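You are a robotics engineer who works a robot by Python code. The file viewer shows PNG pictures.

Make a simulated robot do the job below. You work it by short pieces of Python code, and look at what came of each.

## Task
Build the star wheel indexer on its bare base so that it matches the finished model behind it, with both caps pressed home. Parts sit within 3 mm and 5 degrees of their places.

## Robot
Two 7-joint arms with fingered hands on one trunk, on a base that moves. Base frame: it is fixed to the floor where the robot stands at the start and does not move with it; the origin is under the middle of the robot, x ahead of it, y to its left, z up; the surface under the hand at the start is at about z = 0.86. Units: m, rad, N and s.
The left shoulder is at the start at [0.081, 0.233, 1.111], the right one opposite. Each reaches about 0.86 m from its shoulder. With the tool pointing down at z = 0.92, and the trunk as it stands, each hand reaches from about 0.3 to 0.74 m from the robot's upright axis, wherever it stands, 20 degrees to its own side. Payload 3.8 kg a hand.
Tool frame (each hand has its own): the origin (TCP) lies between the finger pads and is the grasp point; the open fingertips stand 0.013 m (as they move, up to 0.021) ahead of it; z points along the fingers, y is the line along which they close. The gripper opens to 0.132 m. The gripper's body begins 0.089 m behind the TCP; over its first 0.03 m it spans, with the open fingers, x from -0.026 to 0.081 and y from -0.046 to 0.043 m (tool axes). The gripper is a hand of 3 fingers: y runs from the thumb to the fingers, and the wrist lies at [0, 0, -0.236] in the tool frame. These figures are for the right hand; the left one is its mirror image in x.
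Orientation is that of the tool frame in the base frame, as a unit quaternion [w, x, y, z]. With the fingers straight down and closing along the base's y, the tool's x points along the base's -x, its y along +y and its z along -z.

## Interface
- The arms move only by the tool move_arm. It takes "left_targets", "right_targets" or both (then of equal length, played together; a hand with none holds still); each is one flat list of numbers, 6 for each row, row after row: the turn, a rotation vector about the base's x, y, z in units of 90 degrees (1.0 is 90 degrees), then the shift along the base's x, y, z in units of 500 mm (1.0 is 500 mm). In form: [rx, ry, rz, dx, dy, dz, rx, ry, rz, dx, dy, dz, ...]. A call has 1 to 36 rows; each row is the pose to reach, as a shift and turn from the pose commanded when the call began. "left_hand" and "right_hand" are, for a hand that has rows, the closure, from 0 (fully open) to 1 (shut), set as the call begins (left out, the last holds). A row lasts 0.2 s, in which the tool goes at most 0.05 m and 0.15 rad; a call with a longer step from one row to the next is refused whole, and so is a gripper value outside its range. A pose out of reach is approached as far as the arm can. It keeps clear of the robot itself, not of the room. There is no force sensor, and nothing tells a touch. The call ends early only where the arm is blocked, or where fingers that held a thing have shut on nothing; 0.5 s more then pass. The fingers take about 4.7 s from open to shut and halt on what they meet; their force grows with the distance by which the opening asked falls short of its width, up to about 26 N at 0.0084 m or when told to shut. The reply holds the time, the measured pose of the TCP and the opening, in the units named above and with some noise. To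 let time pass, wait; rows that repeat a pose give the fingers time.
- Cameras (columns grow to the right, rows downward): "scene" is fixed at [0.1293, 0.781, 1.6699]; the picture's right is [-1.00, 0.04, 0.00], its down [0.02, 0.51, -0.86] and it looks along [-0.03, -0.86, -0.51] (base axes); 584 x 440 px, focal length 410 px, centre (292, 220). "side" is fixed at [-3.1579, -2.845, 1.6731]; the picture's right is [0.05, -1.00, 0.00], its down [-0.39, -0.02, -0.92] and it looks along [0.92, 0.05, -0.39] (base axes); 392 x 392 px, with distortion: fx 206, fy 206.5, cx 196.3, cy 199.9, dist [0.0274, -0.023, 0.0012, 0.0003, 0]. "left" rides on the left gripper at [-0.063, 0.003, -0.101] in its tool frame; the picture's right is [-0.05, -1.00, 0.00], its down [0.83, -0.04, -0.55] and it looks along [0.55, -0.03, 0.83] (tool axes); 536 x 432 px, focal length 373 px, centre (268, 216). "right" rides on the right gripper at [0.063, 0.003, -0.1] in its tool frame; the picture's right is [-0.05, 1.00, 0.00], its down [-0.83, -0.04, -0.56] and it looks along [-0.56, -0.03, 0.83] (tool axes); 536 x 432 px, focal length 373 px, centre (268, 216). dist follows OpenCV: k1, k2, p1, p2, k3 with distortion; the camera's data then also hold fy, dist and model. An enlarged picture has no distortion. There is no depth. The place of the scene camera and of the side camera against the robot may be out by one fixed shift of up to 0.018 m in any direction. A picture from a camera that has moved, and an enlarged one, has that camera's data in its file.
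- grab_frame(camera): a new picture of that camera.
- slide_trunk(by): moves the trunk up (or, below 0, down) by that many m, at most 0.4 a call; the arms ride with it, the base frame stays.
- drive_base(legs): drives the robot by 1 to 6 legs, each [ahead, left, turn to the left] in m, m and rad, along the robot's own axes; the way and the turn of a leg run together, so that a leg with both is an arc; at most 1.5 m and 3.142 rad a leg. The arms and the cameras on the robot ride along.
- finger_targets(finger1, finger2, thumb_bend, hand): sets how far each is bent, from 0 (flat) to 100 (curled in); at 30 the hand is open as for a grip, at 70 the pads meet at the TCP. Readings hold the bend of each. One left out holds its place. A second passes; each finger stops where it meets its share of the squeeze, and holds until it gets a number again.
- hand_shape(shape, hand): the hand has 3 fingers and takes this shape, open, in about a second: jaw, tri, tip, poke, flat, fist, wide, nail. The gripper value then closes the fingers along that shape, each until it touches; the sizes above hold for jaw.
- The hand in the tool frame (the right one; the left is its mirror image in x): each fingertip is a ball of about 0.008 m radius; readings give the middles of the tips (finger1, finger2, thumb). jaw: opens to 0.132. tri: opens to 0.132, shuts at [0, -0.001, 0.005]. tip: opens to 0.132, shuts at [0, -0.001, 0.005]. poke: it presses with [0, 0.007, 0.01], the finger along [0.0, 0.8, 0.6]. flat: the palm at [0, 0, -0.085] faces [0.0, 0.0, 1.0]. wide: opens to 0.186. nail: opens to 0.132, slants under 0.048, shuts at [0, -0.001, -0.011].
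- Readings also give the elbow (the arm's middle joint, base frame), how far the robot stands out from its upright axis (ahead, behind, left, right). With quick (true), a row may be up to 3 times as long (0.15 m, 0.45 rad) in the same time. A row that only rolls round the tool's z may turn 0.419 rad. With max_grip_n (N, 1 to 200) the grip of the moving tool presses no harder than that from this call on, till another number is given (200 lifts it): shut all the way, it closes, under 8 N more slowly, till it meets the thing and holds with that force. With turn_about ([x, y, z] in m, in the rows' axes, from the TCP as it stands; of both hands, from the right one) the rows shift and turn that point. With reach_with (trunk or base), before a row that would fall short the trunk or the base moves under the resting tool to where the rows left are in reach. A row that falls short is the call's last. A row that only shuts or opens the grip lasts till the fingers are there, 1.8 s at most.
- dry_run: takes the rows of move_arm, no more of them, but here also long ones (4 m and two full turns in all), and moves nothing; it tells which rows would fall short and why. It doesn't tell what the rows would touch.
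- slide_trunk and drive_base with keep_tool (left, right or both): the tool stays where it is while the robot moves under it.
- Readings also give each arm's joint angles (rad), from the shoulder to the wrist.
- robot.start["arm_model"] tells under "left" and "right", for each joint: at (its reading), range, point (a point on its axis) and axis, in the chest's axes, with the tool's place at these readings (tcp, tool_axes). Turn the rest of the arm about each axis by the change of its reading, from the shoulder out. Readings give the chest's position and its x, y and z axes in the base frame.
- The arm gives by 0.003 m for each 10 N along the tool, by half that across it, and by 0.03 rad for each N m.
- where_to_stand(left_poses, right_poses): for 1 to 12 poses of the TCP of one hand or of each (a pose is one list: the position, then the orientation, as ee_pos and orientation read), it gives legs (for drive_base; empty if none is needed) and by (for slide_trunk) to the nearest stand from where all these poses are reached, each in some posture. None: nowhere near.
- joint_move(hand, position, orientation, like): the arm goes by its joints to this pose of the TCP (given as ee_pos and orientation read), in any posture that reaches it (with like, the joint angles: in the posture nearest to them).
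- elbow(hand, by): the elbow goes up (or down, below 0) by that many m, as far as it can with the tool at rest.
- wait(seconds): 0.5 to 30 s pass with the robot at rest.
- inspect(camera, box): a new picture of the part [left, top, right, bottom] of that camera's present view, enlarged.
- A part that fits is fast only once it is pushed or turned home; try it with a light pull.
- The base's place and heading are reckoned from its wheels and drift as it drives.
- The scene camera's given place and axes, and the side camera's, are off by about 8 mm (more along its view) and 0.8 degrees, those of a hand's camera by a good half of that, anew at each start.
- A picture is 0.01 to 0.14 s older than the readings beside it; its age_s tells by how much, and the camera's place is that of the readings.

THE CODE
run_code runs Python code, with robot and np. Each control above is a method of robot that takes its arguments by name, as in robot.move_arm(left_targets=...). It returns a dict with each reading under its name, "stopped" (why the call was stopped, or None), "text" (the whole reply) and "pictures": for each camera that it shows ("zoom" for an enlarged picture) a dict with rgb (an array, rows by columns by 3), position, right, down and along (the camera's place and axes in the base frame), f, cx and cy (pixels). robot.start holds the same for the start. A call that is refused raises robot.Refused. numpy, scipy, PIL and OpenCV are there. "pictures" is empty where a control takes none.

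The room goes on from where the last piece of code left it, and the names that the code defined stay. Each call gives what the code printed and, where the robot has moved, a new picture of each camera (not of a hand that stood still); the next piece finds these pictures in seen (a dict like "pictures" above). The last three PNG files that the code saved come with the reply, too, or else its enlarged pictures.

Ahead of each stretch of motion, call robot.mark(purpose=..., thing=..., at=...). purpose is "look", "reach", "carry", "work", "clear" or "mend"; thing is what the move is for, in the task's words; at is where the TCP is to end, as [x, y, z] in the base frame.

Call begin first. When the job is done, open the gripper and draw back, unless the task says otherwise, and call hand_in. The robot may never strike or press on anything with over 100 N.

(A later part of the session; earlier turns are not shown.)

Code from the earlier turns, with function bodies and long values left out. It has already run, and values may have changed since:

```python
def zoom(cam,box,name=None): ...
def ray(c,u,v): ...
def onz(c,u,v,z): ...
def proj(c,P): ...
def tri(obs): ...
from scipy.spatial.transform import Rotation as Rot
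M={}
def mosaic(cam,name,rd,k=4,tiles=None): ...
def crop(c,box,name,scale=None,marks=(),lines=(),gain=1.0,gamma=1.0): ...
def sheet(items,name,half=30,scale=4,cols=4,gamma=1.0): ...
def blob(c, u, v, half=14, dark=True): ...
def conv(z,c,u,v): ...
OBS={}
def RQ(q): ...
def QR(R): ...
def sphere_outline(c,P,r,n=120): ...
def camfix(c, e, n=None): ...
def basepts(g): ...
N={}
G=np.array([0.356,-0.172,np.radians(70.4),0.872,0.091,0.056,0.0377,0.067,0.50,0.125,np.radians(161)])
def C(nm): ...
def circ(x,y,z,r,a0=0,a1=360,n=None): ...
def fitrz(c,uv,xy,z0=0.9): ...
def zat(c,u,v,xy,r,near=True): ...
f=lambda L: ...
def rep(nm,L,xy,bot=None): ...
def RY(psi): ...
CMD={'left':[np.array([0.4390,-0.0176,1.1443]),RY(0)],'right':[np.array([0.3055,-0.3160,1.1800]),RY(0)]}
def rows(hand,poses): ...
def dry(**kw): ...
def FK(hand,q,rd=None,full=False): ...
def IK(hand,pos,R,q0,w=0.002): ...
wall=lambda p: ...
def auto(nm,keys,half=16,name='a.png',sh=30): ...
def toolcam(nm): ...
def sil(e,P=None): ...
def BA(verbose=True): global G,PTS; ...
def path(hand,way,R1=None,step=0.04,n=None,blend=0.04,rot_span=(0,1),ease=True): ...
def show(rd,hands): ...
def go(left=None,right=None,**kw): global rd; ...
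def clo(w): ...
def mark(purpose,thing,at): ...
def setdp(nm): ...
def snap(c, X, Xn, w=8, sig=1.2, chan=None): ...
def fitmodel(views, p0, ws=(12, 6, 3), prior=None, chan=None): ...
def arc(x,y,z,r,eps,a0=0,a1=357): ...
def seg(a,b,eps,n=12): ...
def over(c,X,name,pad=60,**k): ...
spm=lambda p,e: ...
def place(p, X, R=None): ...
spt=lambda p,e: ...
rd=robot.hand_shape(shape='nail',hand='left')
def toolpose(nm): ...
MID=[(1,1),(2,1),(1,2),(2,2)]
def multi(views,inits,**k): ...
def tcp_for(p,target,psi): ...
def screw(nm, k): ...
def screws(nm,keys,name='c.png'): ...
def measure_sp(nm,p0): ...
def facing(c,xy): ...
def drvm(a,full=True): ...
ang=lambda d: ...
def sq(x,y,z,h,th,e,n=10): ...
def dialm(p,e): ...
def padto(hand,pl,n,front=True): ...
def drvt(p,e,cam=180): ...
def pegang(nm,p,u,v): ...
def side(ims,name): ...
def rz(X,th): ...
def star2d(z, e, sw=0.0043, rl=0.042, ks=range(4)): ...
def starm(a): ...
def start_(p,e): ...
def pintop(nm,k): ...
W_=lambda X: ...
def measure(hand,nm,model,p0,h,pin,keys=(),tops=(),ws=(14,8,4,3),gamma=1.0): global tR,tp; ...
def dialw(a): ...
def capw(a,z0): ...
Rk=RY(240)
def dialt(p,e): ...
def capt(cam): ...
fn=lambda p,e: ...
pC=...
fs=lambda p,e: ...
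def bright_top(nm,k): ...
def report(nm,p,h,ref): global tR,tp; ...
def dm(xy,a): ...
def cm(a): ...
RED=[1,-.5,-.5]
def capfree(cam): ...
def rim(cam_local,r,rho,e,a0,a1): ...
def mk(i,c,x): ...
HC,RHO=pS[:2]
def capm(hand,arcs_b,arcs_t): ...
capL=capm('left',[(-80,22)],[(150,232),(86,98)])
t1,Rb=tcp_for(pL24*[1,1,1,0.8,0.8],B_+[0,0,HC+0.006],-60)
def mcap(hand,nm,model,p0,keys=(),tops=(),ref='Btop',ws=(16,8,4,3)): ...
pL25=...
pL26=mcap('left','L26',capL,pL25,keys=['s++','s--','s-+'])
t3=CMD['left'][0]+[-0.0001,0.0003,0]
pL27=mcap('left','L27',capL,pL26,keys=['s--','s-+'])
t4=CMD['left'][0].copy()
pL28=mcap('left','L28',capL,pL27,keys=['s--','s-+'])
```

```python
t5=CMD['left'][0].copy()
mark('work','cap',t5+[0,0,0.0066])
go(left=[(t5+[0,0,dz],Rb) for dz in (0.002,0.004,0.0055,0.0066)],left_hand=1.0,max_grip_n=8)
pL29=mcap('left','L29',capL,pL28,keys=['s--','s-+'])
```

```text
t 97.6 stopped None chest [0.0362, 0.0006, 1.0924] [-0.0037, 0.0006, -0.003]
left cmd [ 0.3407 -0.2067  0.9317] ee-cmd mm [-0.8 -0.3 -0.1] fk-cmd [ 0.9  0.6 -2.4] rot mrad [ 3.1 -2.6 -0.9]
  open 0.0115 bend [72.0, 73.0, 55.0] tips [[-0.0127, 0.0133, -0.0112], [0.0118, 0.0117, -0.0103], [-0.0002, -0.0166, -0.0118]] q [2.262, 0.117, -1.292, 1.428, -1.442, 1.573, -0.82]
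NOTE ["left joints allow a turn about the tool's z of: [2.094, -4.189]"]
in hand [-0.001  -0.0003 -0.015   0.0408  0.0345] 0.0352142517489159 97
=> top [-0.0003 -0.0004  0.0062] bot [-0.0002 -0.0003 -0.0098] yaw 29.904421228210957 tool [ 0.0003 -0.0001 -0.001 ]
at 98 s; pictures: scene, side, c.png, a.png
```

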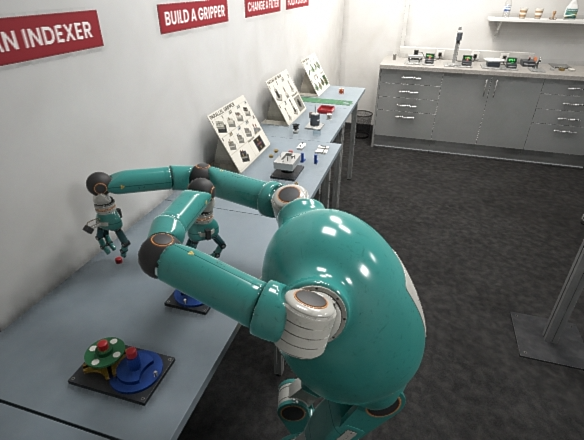

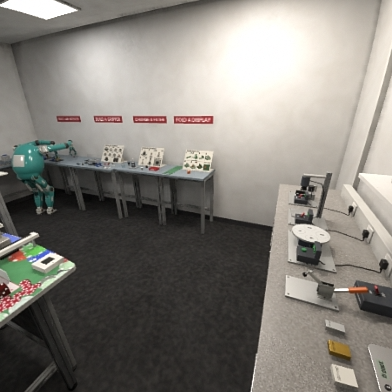

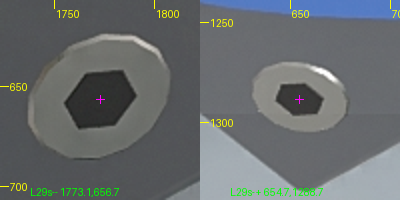

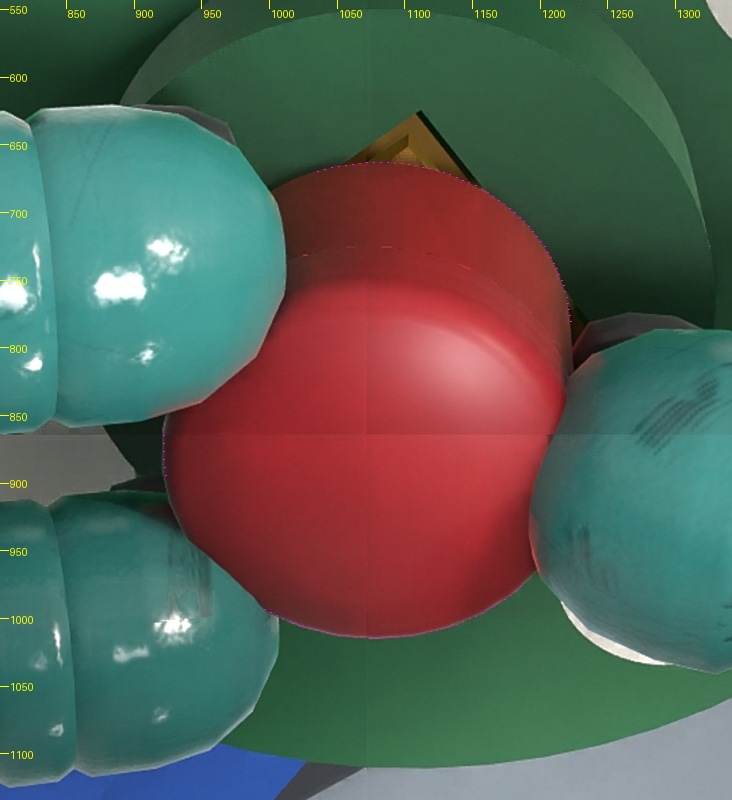

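```python
mosaic('right','R15',rd,tiles=MID);setdp('R15')
capRfree=capm('right',[(105,255)],[(280,440)])
p,e,n=fitmodel([(toolcam('R15'),lambda p,e:capRfree(np.array([*p,0,0]),e))],pC[:3],ws=(24,12,5,3),chan=RED);print(p,e,n)
cur,Rc=CMD['left']
gk=CMD['right'][0]+Rk.apply([(p[0]+0.0005)*0.7,(p[1]-0.0035)*0.7,p[2]+HC-0.0157])
hl=np.array([0.51,0.06,1.06])
pl=path('left',[[*cur[:2],1.01],hl],RY(45),blend=0.04,rot_span=(0.15,1))
pr=padto('right',path('right',[gk],step=0.008),len(pl))
t=dry(left=pl,right=pr);print(len(pl),gk,t)
if t.startswith('every') and e<0.5 and abs(gk[2]-0.8762)<0.002:
    mark('clear','cap',hl); go(left=[(cur-[0,0,0.001],Rc)],left_hand=clo(0.036))
    pl=path('left',[[*cur[:2],1.01],hl],RY(45),blend=0.04,rot_span=(0.15,1),n=len(pl))
    mark('reach','cap',gk); go(left=pl,right=pr,left_hand=clo(0.046),right_hand=clo(0.036))
    mosaic('right','R16',rd,tiles=MID);setdp('R16')
    p,e,n=fitmodel([(toolcam('R16'),lambda p,e:capRfree(np.array([*p,0,0]),e))],[-0.0005,0.0035,-0.0003],ws=(24,12,5,3),chan=RED);print(p,e,n)
```

```text
[-0.0012  0.0036  0.0295] 0.02461321494277862 155
20 [ 0.6389 -0.3142  0.8752] every row is in reach
left fingertips at the last pose, as now bent (base frame): [[0.509, 0.078, 1.072], [0.493, 0.06, 1.072], [0.522, 0.048, 1.073]]
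right fingertips at the last pose, as now bent (base frame): [[0.669, -0.318, 0.87], [0.657, -0.339, 0.87], [0.614, -0.3, 0.871]]
t 98.3 stopped None chest [0.0361, 0.0007, 1.0925] [-0.0037, 0.0006, -0.003]
left cmd [ 0.3407 -0.2067  0.9307] ee-cmd mm [-1.3  0.   1.6] fk-cmd [-0.4 -0.  -0.7] rot mrad [ 3.1 -2.6 -0.9]
  open 0.0142 bend [71.0, 71.0, 53.0] tips [[-0.0122, 0.0151, -0.0095], [0.0114, 0.0139, -0.0115], [-0.0003, -0.019, -0.0127]] q [2.262, 0.117, -1.29, 1.431, -1.442, 1.571, -0.819]
NOTE ["left joints allow a turn about the tool's z of: [2.094, -4.189]"]
t 102.8 stopped None chest [0.0352, 0.0004, 1.0945] [-0.0037, 0.0006, -0.003]
left cmd [0.51 0.06 1.06] ee-cmd mm [ 0.2 -0.8  0.2] fk-cmd [ 0.  -0.1  1.9] rot mrad [1.8 0.8 0.5]
  open 0.0469 bend [60.0, 60.0, 42.0] tips [[-0.0123, 0.0315, -0.0096], [0.0121, 0.0313, -0.0105], [-0.0001, -0.0318, -0.0117]] q [2.297, 0.86, -1.312, 1.471, -1.208, 1.759, 0.377]
right cmd [ 0.6389 -0.3142  0.8752] ee-cmd mm [-1.   0.7 -0.1] fk-cmd [-1.5  1.1  1.1] rot mrad [ 0.7  2.7 -4.4]
  open 0.0364 bend [59.0, 59.0, 59.0] tips [[0.0114, 0.0258, 0.005], [-0.0121, 0.027, 0.0052], [0.0006, -0.0281, 0.005]] q [1.758, 1.049, -1.147, 1.079, -1.59, 1.616, -2.194]
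NOTE ["left joints allow a turn about the tool's z of: [3.316, -3.142]", "right joints allow a turn about the tool's z of: [5.061, -0.698]"]
[ 0.0007  0.0038 -0.0017] 0.019865980916169514 155
at 103 s; pictures: scene, right, left, side, 854_zoom.png, 855_zoom.png, 856_zoom.png
```

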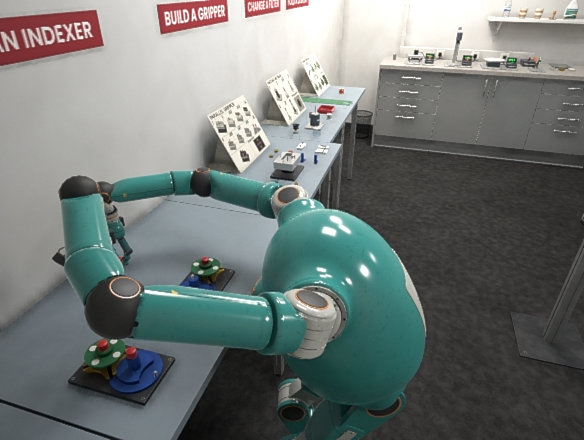

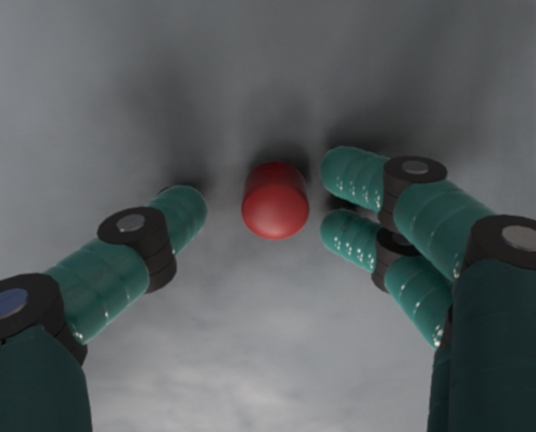

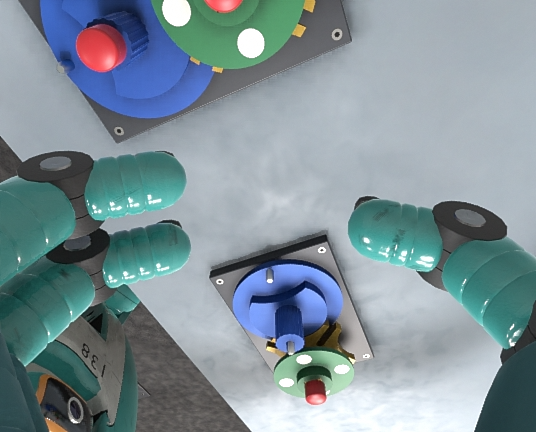

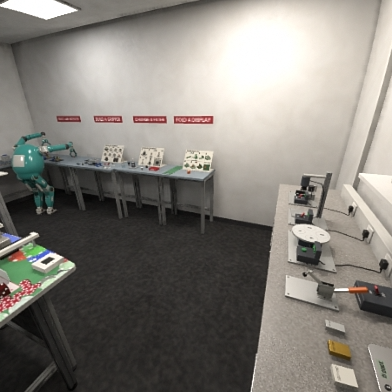

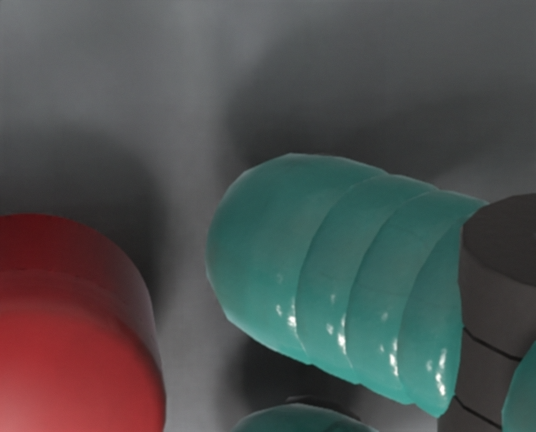

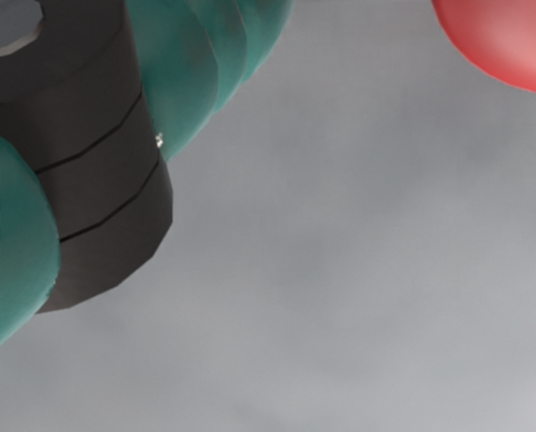

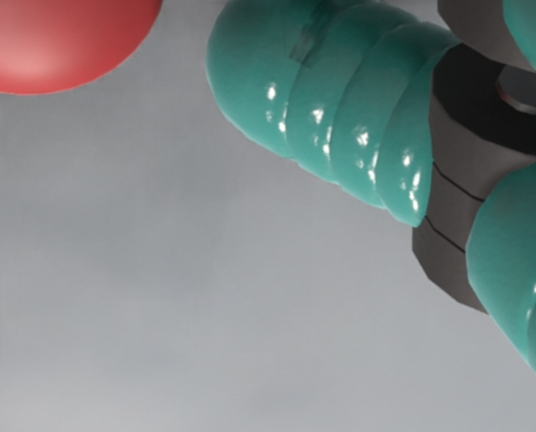

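```python
mosaic('left','L30',rd);setdp('L30');mosaic('scene','S6',rd,tiles=[(1,2),(0,3),(1,3)]);N['S6']=np.zeros(6)
it=screws('L30',['s++','s+-','s-+','m+-','m--']);sheet(it,'c.png',half=40,scale=3,cols=5,gamma=0.7);BA()
def capworld(xy,ns,z0,name=None):
    def mk(c):
        a=facing(c,xy)
        return lambda p,e:np.vstack([arc(0,0,-HC,0.011,e,a-65,a+65),rim(c['position']-p,0.011,RHO,e,a+100,a+260)])+p
    vs=[(C(n_),mk(C(n_))) for n_ in ns]
    p,e,n=fitmodel(vs,[*xy[:2],z0],ws=(6,3,2),chan=RED,prior=lambda p:(p[:2]-xy[:2])/0.00003)
    print('cap top above base',round(1000*(p[2]-G[3]),2),'xy off',np.round(1000*(p[:2]-xy[:2]),2),e,n)
    return [over(c,fn(p,0),None,pad=20,scale=400/(np.ptp(proj(c,fn(p,0)),axis=0).max()+40)) for c,fn in vs]
um=np.array([np.cos(G[10]),np.sin(G[10])]); mD=G[8:10]+G[6]*um; mS=G[8:10]-G[6]*um
side(capworld(PTS['Btop'],['L30','S6'],G[3]+0.073)+capworld(mD,['L30','S6'],G[3]+0.073),'a.png');_=capworld(mS,['L13','S6'],G[3]+0.073)
```

```text
cost 89.6 n 216
G [ 0.3531 -0.1721  1.2322  0.8728  0.091   0.056   0.0375  0.0667  0.4926  0.1255  2.8128] 
sd [0.0001 0.0001 0.0007 0.001  0.0001 0.     0.0001 0.0001 0.0002 0.0002 0.0008]
left [-0.0009  0.0011  0.0022 -0.0013  0.0066 -0.0047] [0.0002 0.0006 0.0009 0.0006 0.0008 0.0007]
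right [ 0.0018 -0.0017 -0.0007  0.0087 -0.0013  0.0028] [0.0002 0.0006 0.0009 0.0006 0.0007 0.0007]
scene [-0.001   0.0121 -0.0086  0.001   0.01   -0.0033] [0.0023 0.0022 0.0013 0.0015 0.0016 0.0017]
A [ 0.3655 -0.1368  0.9395] B [ 0.3406 -0.2074  0.9395]
cap top above base 72.75 xy off [-0.01 -0.  ] 0.0556690483920569 240
cap top above base 72.91 xy off [ 0.01 -0.02] 0.4888578214507523 238
cap top above base 73.12 xy off [-0.01 -0.04] 0.08266368385455115 242
at 103 s; pictures: c.png, a.png
```

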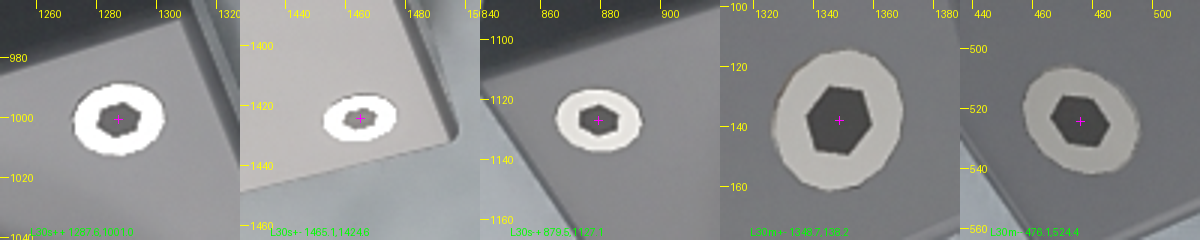

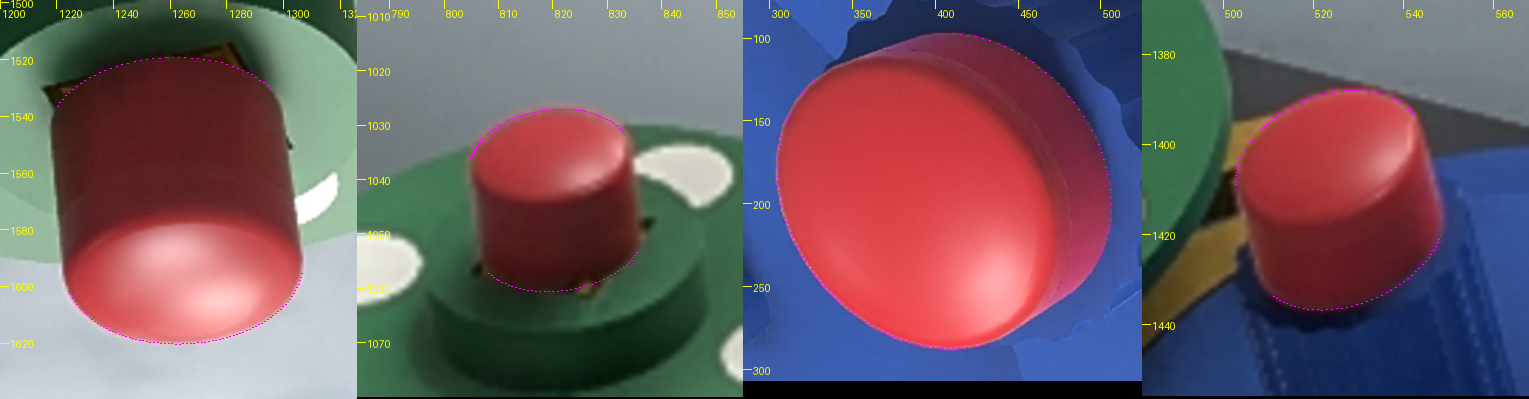

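```python
go(right=[tuple(CMD['right'])],right_hand=1.0,max_grip_n=10)
mosaic('right','R17',rd,tiles=MID);setdp('R17')
capR=capm('right',[(162,255)],[(308,385)])
tc=toolcam('R17');pR17,e,n=multi([(tc,capR)],[[x,y,-0.0017,a,0] for x in (-0.0005,0.0005) for y in (0.0025,0.0035) for a in (0,0.04)],ws=(14,8,4,3),chan=RED);print(pR17,e,n)
over(tc,capR(pR17,0),'a.png',pad=150)
```

```text
t 104.4 stopped None chest [0.0352, 0.0004, 1.0945] [-0.0037, 0.0006, -0.003]
right cmd [ 0.6389 -0.3142  0.8752] ee-cmd mm [-1.   0.6  0.1] fk-cmd [-1.3  0.5  1.1] rot mrad [ 0.7  2.7 -4.4]
  open 0.0136 bend [66.0, 66.0, 66.0] tips [[0.0123, 0.0142, 0.0051], [-0.0116, 0.0151, 0.0046], [0.0004, -0.015, 0.0047]] q [1.758, 1.049, -1.147, 1.077, -1.59, 1.616, -2.194]
NOTE ["right joints allow a turn about the tool's z of: [5.061, -0.698]"]
[ 0.0005  0.0021 -0.002  -0.0167 -0.0145] 0.008008427452341732 84
at 104 s; pictures: scene, right, side, a.png
```

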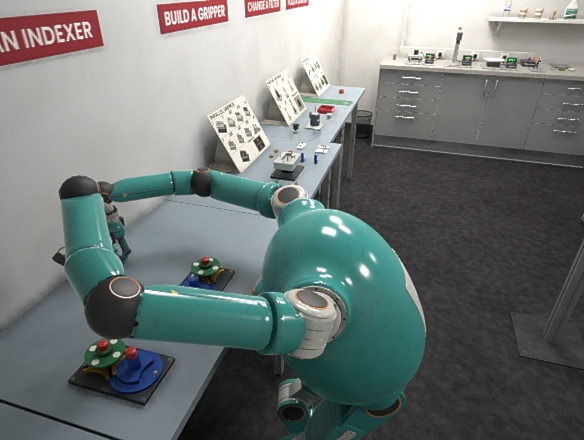

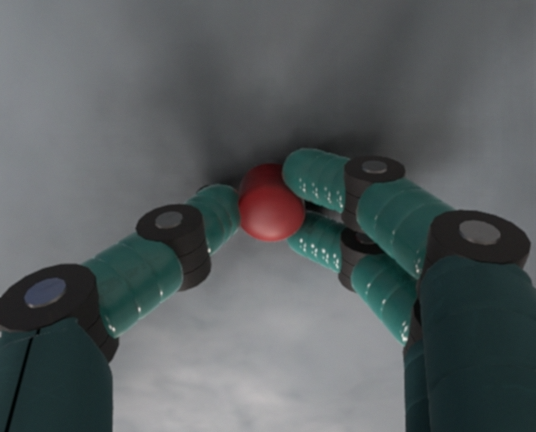

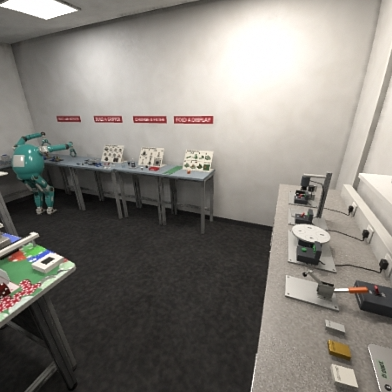

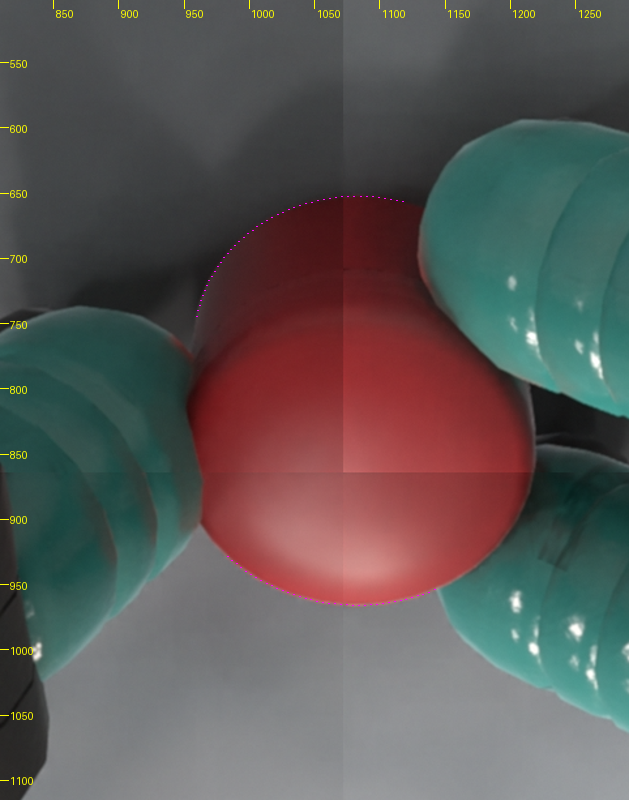

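```python
capR=capm('right',[(162,255)],[(308,448)])
pR17,e,n=fitmodel([(tc,capR)],pR17,ws=(5,3),chan=RED);print(pR17,e,n)
A_=PTS['Atop']
t1,Ra=tcp_for(pR17,A_+[0,0,HC+0.006],235); t1=t1-[0.0,-0.0003,0.0003]
cur=CMD['right'][0]
pr=path('right',[[cur[0]-0.012,cur[1]+0.006,0.99],[*t1[:2],0.99],t1],Ra,step=0.033,blend=[0.06,0.02],rot_span=(0.2,0.9))
t=dry(right=pr+[(t1-[0,0,0.025],Ra)]);print(len(pr),t)
if t.startswith('every'):
    mark('carry','cap',[*t1[:2],t1[2]-0.009]); go(right=pr)
    pR18=mcap('right','R18',capR,pR17,ref='Atop')
```

```text
[-0.0001  0.002  -0.0017 -0.0279  0.0253] 0.011130359567769902 116
18 every row is in reach
right fingertips at the last pose, as now bent (base frame): [[0.383, -0.134, 0.929], [0.369, -0.154, 0.929], [0.351, -0.127, 0.931]]
t 108.4 stopped None chest [0.036, 0.001, 1.0931] [-0.0037, 0.0006, -0.003]
right cmd [ 0.3639 -0.1353  0.9595] ee-cmd mm [-0.8 -0.4  0.1] fk-cmd [-0.7 -0.1  0. ] rot mrad [ 0.7 -3.4  1.4]
  open 0.0137 bend [66.0, 66.0, 66.0] tips [[0.0113, 0.0139, 0.0056], [-0.0121, 0.0135, 0.0046], [0.0004, -0.015, 0.0047]] q [1.916, 1.176, -1.049, 2.253, -1.253, 1.691, -0.983]
NOTE ["right joints allow a turn about the tool's z of: [4.014, -2.094]"]
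in hand [ 0.0003  0.0019 -0.002  -0.0347 -0.0026] 0.01439903422441939 116
=> top [0.0001 0.0001 0.0221] bot [-0.0001 -0.0003  0.0061] yaw 55.10848723133101 tool [-0.0001 -0.0006  0.0001]
at 108 s; pictures: scene, right, side, a.png
```

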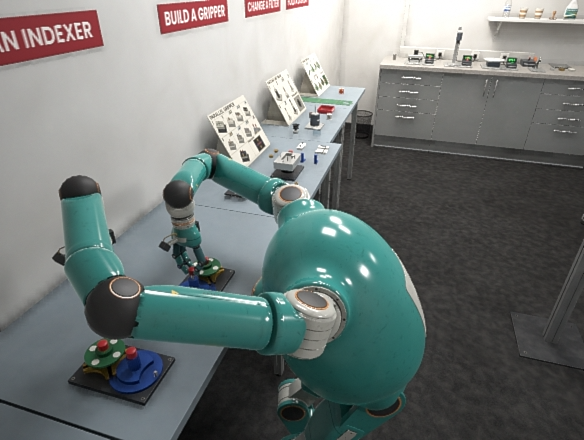

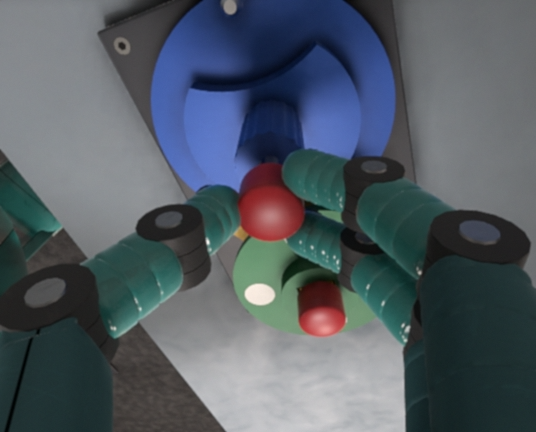

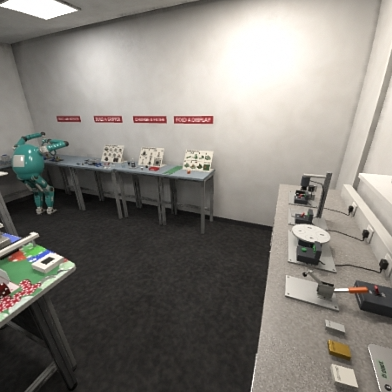

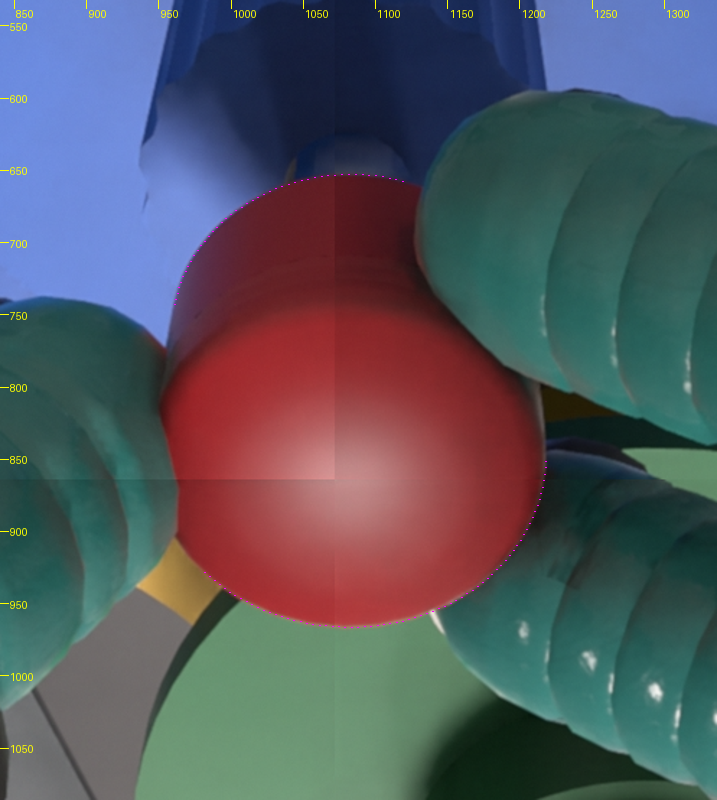

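```python
def tieR(nm):
    it=screws(nm,['s-+']);BA(False)
    c=C(nm);X=np.array([*PTS['Btop'][:2],G[3]+0.0728]);a=facing(c,X)
    fn=lambda p,e:np.vstack([arc(0,0,-HC,0.011,e,a-65,a+65),rim(c['position']-X,0.011,RHO,e,a+100,a+260)])+[p[0],p[1],X[2]]
    p,e,n=fitmodel([(c,fn)],X[:2],ws=(12,6,3),chan=RED);print('capB off',p-X[:2],e,n)
    OBS[nm,'Btop']=tuple(proj(c,[p[0],p[1],PTS['Btop'][2]]));BA(False);return it
it=tieR('R18');W=report('R18',pR18,HC,PTS['Atop'])
mosaic('left','L31',rd,tiles=[(1,2),(2,2),(1,3),(2,3),(2,0),(0,1)]);setdp('L31');it+=screws('L31',['s++','s-+','m+-','m--']);BA(False);sheet(it,'c.png',half=40,scale=3,cols=5,gamma=0.7)
def joint(nmR,nmL,p0):
    tp,tR=toolpose(nmR);cL=C(nmL)
    def fL(p,e):
        Q=Rot.from_rotvec([p[3],p[4],0]);cl=Q.inv().apply(tR.inv().apply(cL['position']-tp)-p[:3])*[-1,1,-1];a=ang(cl)
        return tp+tR.apply(place(list(p[:5])+[0],np.vstack([circ(0,0,-HC,0.011,a-25+.1*e,a+70+.1*e,n=45),rim(cl,0.011,RHO,e,a+115,a+255)])))
    p,e,n=fitmodel([(toolcam(nmR),capR),(cL,fL)],p0,ws=(6,3,2),chan=RED);print('joint',p,e,n)
    over(cL,[fL(p,0),circ(*PTS['Atop'][:2],G[3]+0.056,0.004)],'b.png',pad=60);return p
pJ=joint('R18','L31',pR18);W=report('R18',pJ,HC,PTS['Atop'])
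```

```text
capB off [-0.0001 -0.0002] 0.5079395389952166 117
=> top [-0.0003 -0.0004  0.0222] bot [-0.0005 -0.0008  0.0062] yaw 55.13191845956027 tool [-0.0005 -0.001   0.0001]
joint [ 0.      0.0019 -0.0018 -0.0365  0.0122] 0.029987574073714898 227
=> top [-0.0005 -0.0006  0.0219] bot [-0.0005 -0.0009  0.0059] yaw 55.125186595038755 tool [-0.0005 -0.001   0.0001]
at 108 s; pictures: c.png, b.png
```

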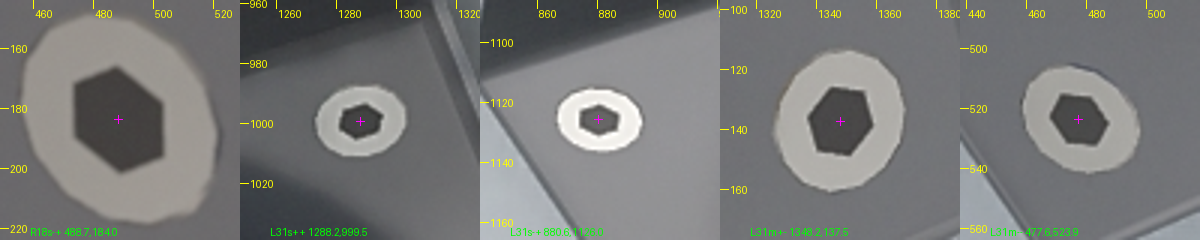

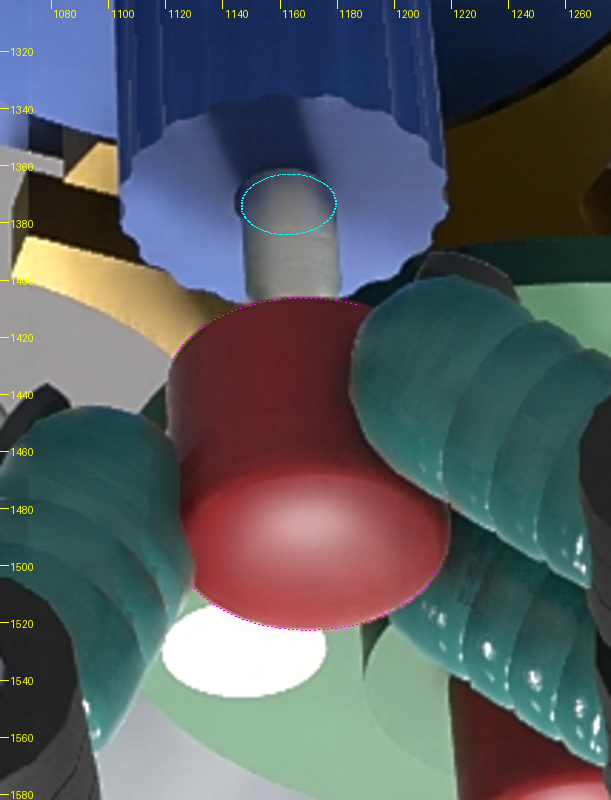

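```python
t2,Ra=tcp_for(pJ,PTS['Atop']+[0,0,HC+0.0007],235); t2=t2-[-0.0002,-0.0006,0.0001]
go(right=path('right',[t2],Ra,n=3))
pR19=mcap('right','R19',capR,pR18,ref='Atop');it=tieR('R19')
mosaic('left','L32',rd,tiles=[(1,2),(2,2),(1,3),(2,3),(2,0),(0,1)]);setdp('L32');it+=screws('L32',['s++','s-+','m+-','m--']);BA(False)
pJ=joint('R19','L32',pJ);W=report('R19',pJ,HC,PTS['Atop'])
```

```text
t 109.3 stopped None chest [0.0361, 0.0011, 1.0931] [-0.0037, 0.0006, -0.003]
right cmd [ 0.3641 -0.135   0.9543] ee-cmd mm [ 0.1  0.6 -0.3] fk-cmd [-0.4  1.3 -0.3] rot mrad [-0.7 -0.   1.4]
  open 0.0137 bend [66.0, 66.0, 66.0] tips [[0.0113, 0.0139, 0.0056], [-0.0121, 0.0135, 0.0046], [0.0004, -0.015, 0.0047]] q [1.899, 1.178, -1.049, 2.258, -1.267, 1.674, -0.986]
NOTE ["right joints allow a turn about the tool's z of: [4.014, -2.094]"]
in hand [ 0.0005  0.0018 -0.0022 -0.0376 -0.0087] 0.011128597009986106 116
=> top [0.0005 0.0008 0.0171] bot [0.0004 0.0005 0.0011] yaw 55.17487348306855 tool [ 0.0001 -0.0002  0.    ]
capB off [ 0.0002 -0.0002] 0.5399845095225626 119
joint [ 0.0001  0.0018 -0.0018 -0.0355  0.0152] 0.053013511716497944 230
=> top [0.0001 0.0009 0.0165] bot [0.0001 0.0009 0.0005] yaw 55.110306404634926 tool [-0.0001  0.0002 -0.0001]
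at 109 s; pictures: scene, right, side, a.png, b.png
```

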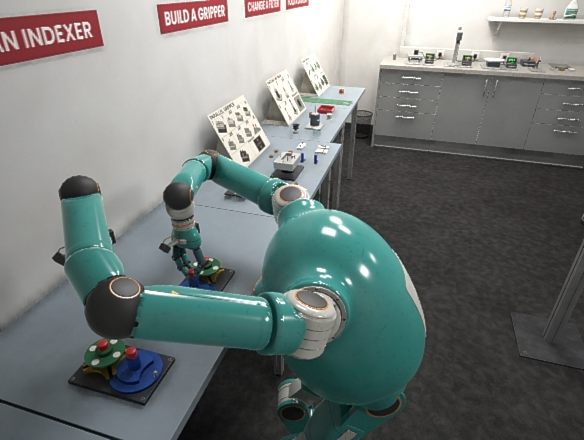

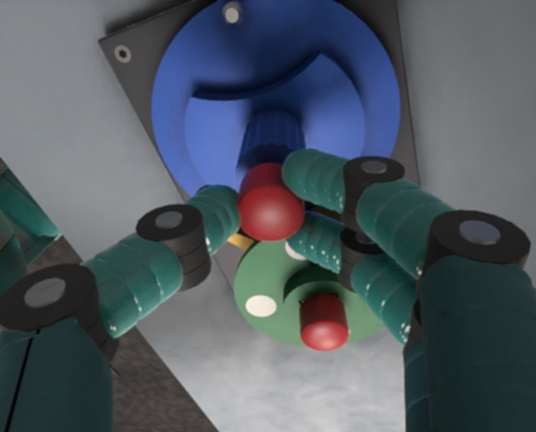

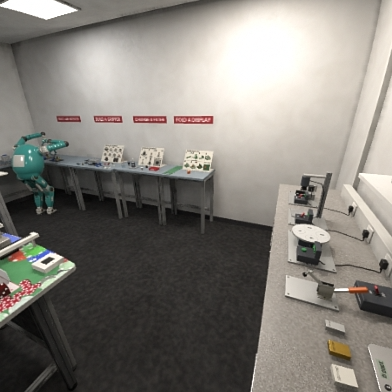

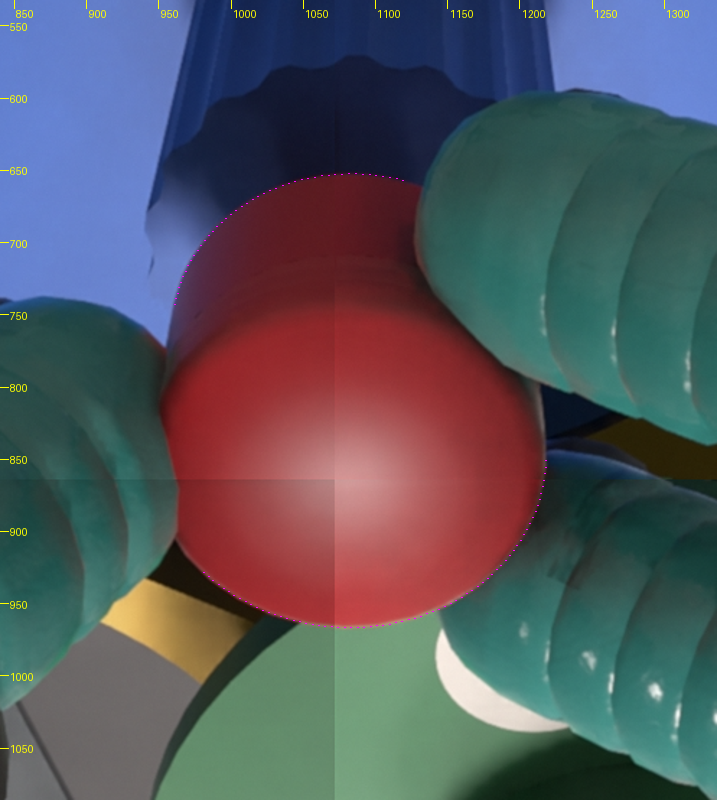

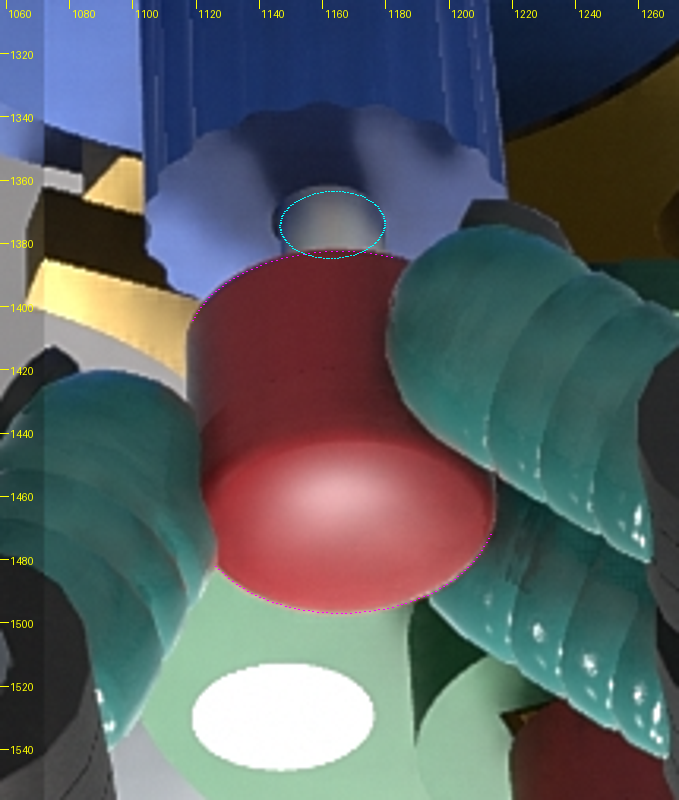

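```python
t3=CMD['right'][0]+[-0.0001,-0.0005,0]
mark('work','cap',t3+[0,0,-0.0105])
go(right=[(t3+[0,0,dz],Ra) for dz in (-0.0007,-0.0025,-0.0045,-0.0065,-0.0085,-0.0105)])
def checkR(nR,nL):
    global pJ
    mosaic('right',nR,rd);setdp(nR);it=tieR(nR)
    mosaic('left',nL,rd,tiles=[(1,2),(2,2),(1,3),(2,3),(2,0),(0,1)]);setdp(nL);it+=screws(nL,['s++','s-+','m+-','m--']);BA(False)
    sheet(it,'c.png',half=40,scale=2,cols=5,gamma=0.7)
    p,e,n=fitmodel([(toolcam(nR),capR)],pJ,ws=(14,8,4),chan=RED)
    pJ=joint(nR,nL,p);return report(nR,pJ,HC,PTS['Atop'])
W=checkR('R20','L33')
```

```text
t 110.8 stopped None chest [0.0361, 0.0011, 1.0931] [-0.0037, 0.0006, -0.003]
right cmd [ 0.364  -0.1355  0.9438] ee-cmd mm [0.9 0.6 0.9] fk-cmd [0.1 1.2 1.2] rot mrad [-0.7 -0.   1.4]
  open 0.0142 bend [67.0, 66.0, 66.0] tips [[0.0113, 0.0139, 0.0056], [-0.0121, 0.0135, 0.0046], [0.0004, -0.015, 0.0047]] q [1.878, 1.178, -1.056, 2.267, -1.292, 1.662, -0.988]
NOTE ["right joints allow a turn about the tool's z of: [4.014, -2.094]"]
capB off [0.     0.0003] 0.4181524598826165 117
joint [-0.0001  0.0015 -0.0021 -0.0496  0.0453] 0.4730407923225013 231
=> top [-0.0001 -0.      0.0075] bot [ 0.0004  0.0003 -0.0085] yaw 55.10137286293153 tool [ 0.0003 -0.0002  0.001 ]
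at 111 s; pictures: scene, right, side, c.png, b.png
```

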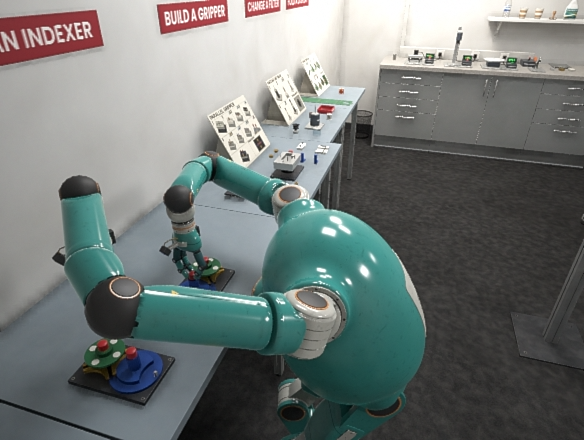

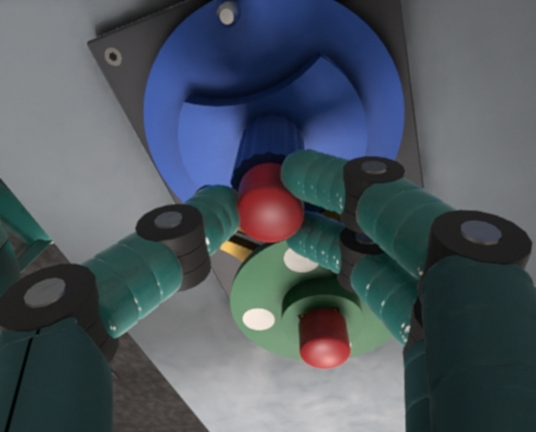

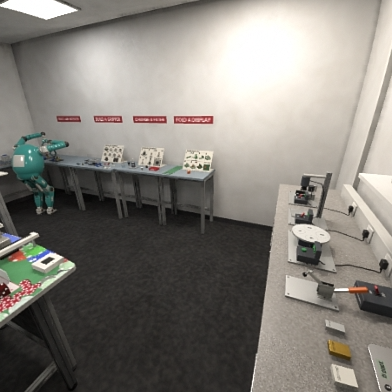

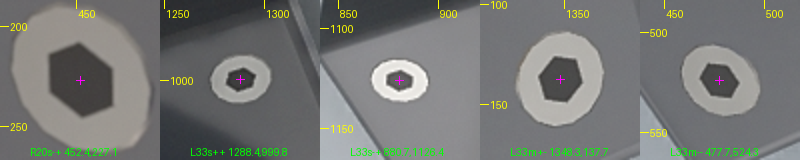

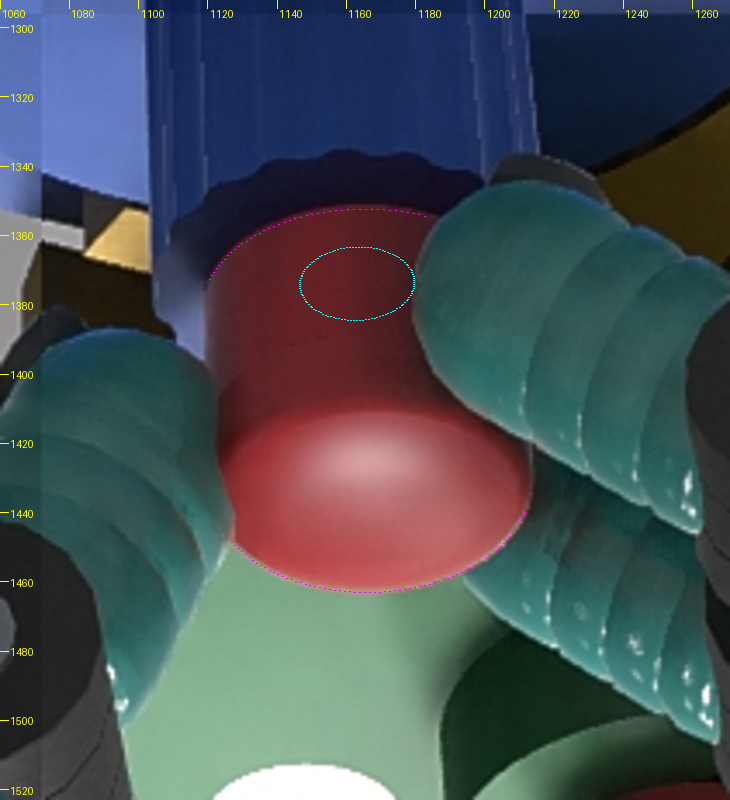

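```python
t4=CMD['right'][0].copy()
mark('work','cap',t4+[0,0,-0.0053])
go(right=[(t4+[0,0,dz],Ra) for dz in (-0.0005,-0.0015,-0.003,-0.0042,-0.0053)],right_hand=1.0,max_grip_n=22)
W=checkR('R21','L34')
```

```text
t 112.1 stopped None chest [0.0356, 0.0012, 1.0932] [-0.0037, 0.0006, -0.003]
right cmd [ 0.364  -0.1355  0.9385] ee-cmd mm [1.2 0.1 2.4] fk-cmd [0.2 1.3 4.4] rot mrad [-2.5 -1.   0.5]
  open 0.0138 bend [67.0, 67.0, 66.0] tips [[0.0127, 0.0131, 0.0043], [-0.011, 0.0138, 0.005], [-0.0002, -0.0138, 0.0032]] q [1.873, 1.178, -1.058, 2.271, -1.302, 1.658, -0.986]
NOTE ["right joints allow a turn about the tool's z of: [4.014, -2.094]"]
capB off [0.0005 0.0016] 0.44969539494000504 119
joint [-0.0002  0.0021 -0.0043 -0.0351  0.0367] 0.4138103138271075 227
=> top [ 0.0002 -0.0001  0.0072] bot [ 0.0005  0.0002 -0.0087] yaw 55.088591474315436 tool [-0.      0.0002  0.0037]
at 112 s; pictures: scene, side, c.png, b.png
```

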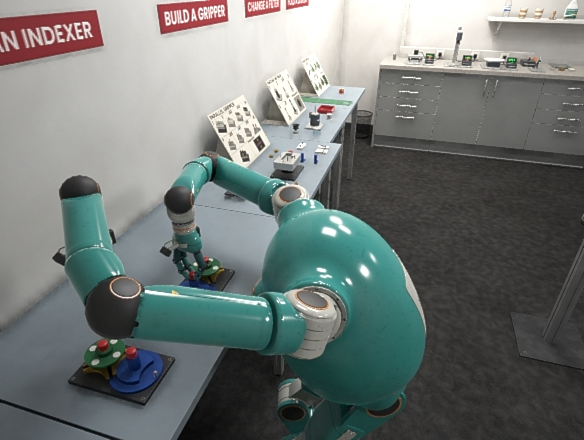

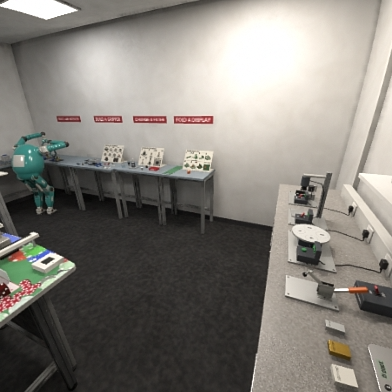

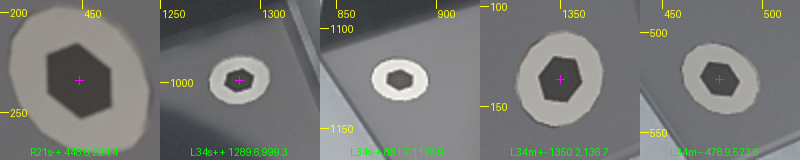

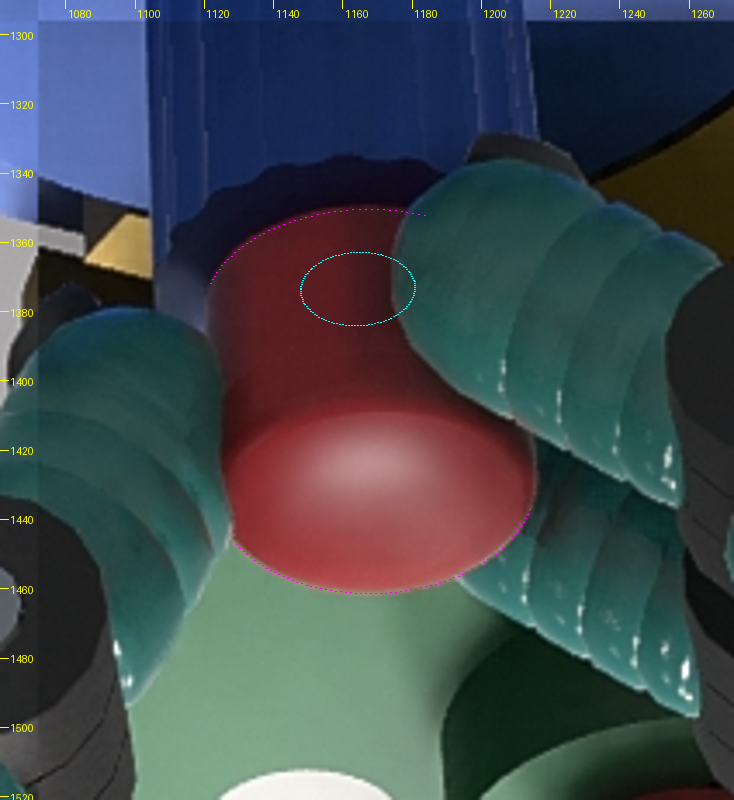

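```python
mosaic('scene','S7',rd,tiles=[(1,2)]);N['S7']=np.zeros(6)
ims=capworld(PTS['Atop'],['L34'],G[3]+0.0735)+capworld(PTS['Atop'],['L33'],G[3]+0.0735)+capworld(PTS['Atop'],['S7'],G[3]+0.0735)+capworld(PTS['Btop'],['L34'],G[3]+0.073)+capworld(PTS['Btop'],['S7'],G[3]+0.073)
side(ims,'a.png')
crop(M['R21'],[700,500,1500,1150],'b.png',gamma=0.7)
z=zoom('scene',[170,250,220,295],'c.png')
```

```text
cap top above base 73.77 xy off [0.37 0.  ] 0.05698286543559775 105
cap top above base 74.07 xy off [0.26 0.  ] 0.09097015688381717 109
cap top above base 73.84 xy off [-0. -0.] 0.4955392901650735 111
cap top above base 72.73 xy off [ 0. -0.] 0.014001252139842315 110
cap top above base 72.62 xy off [-0.01 -0.  ] 0.05128638258082399 84
at 112 s; pictures: a.png, b.png, c.png
```

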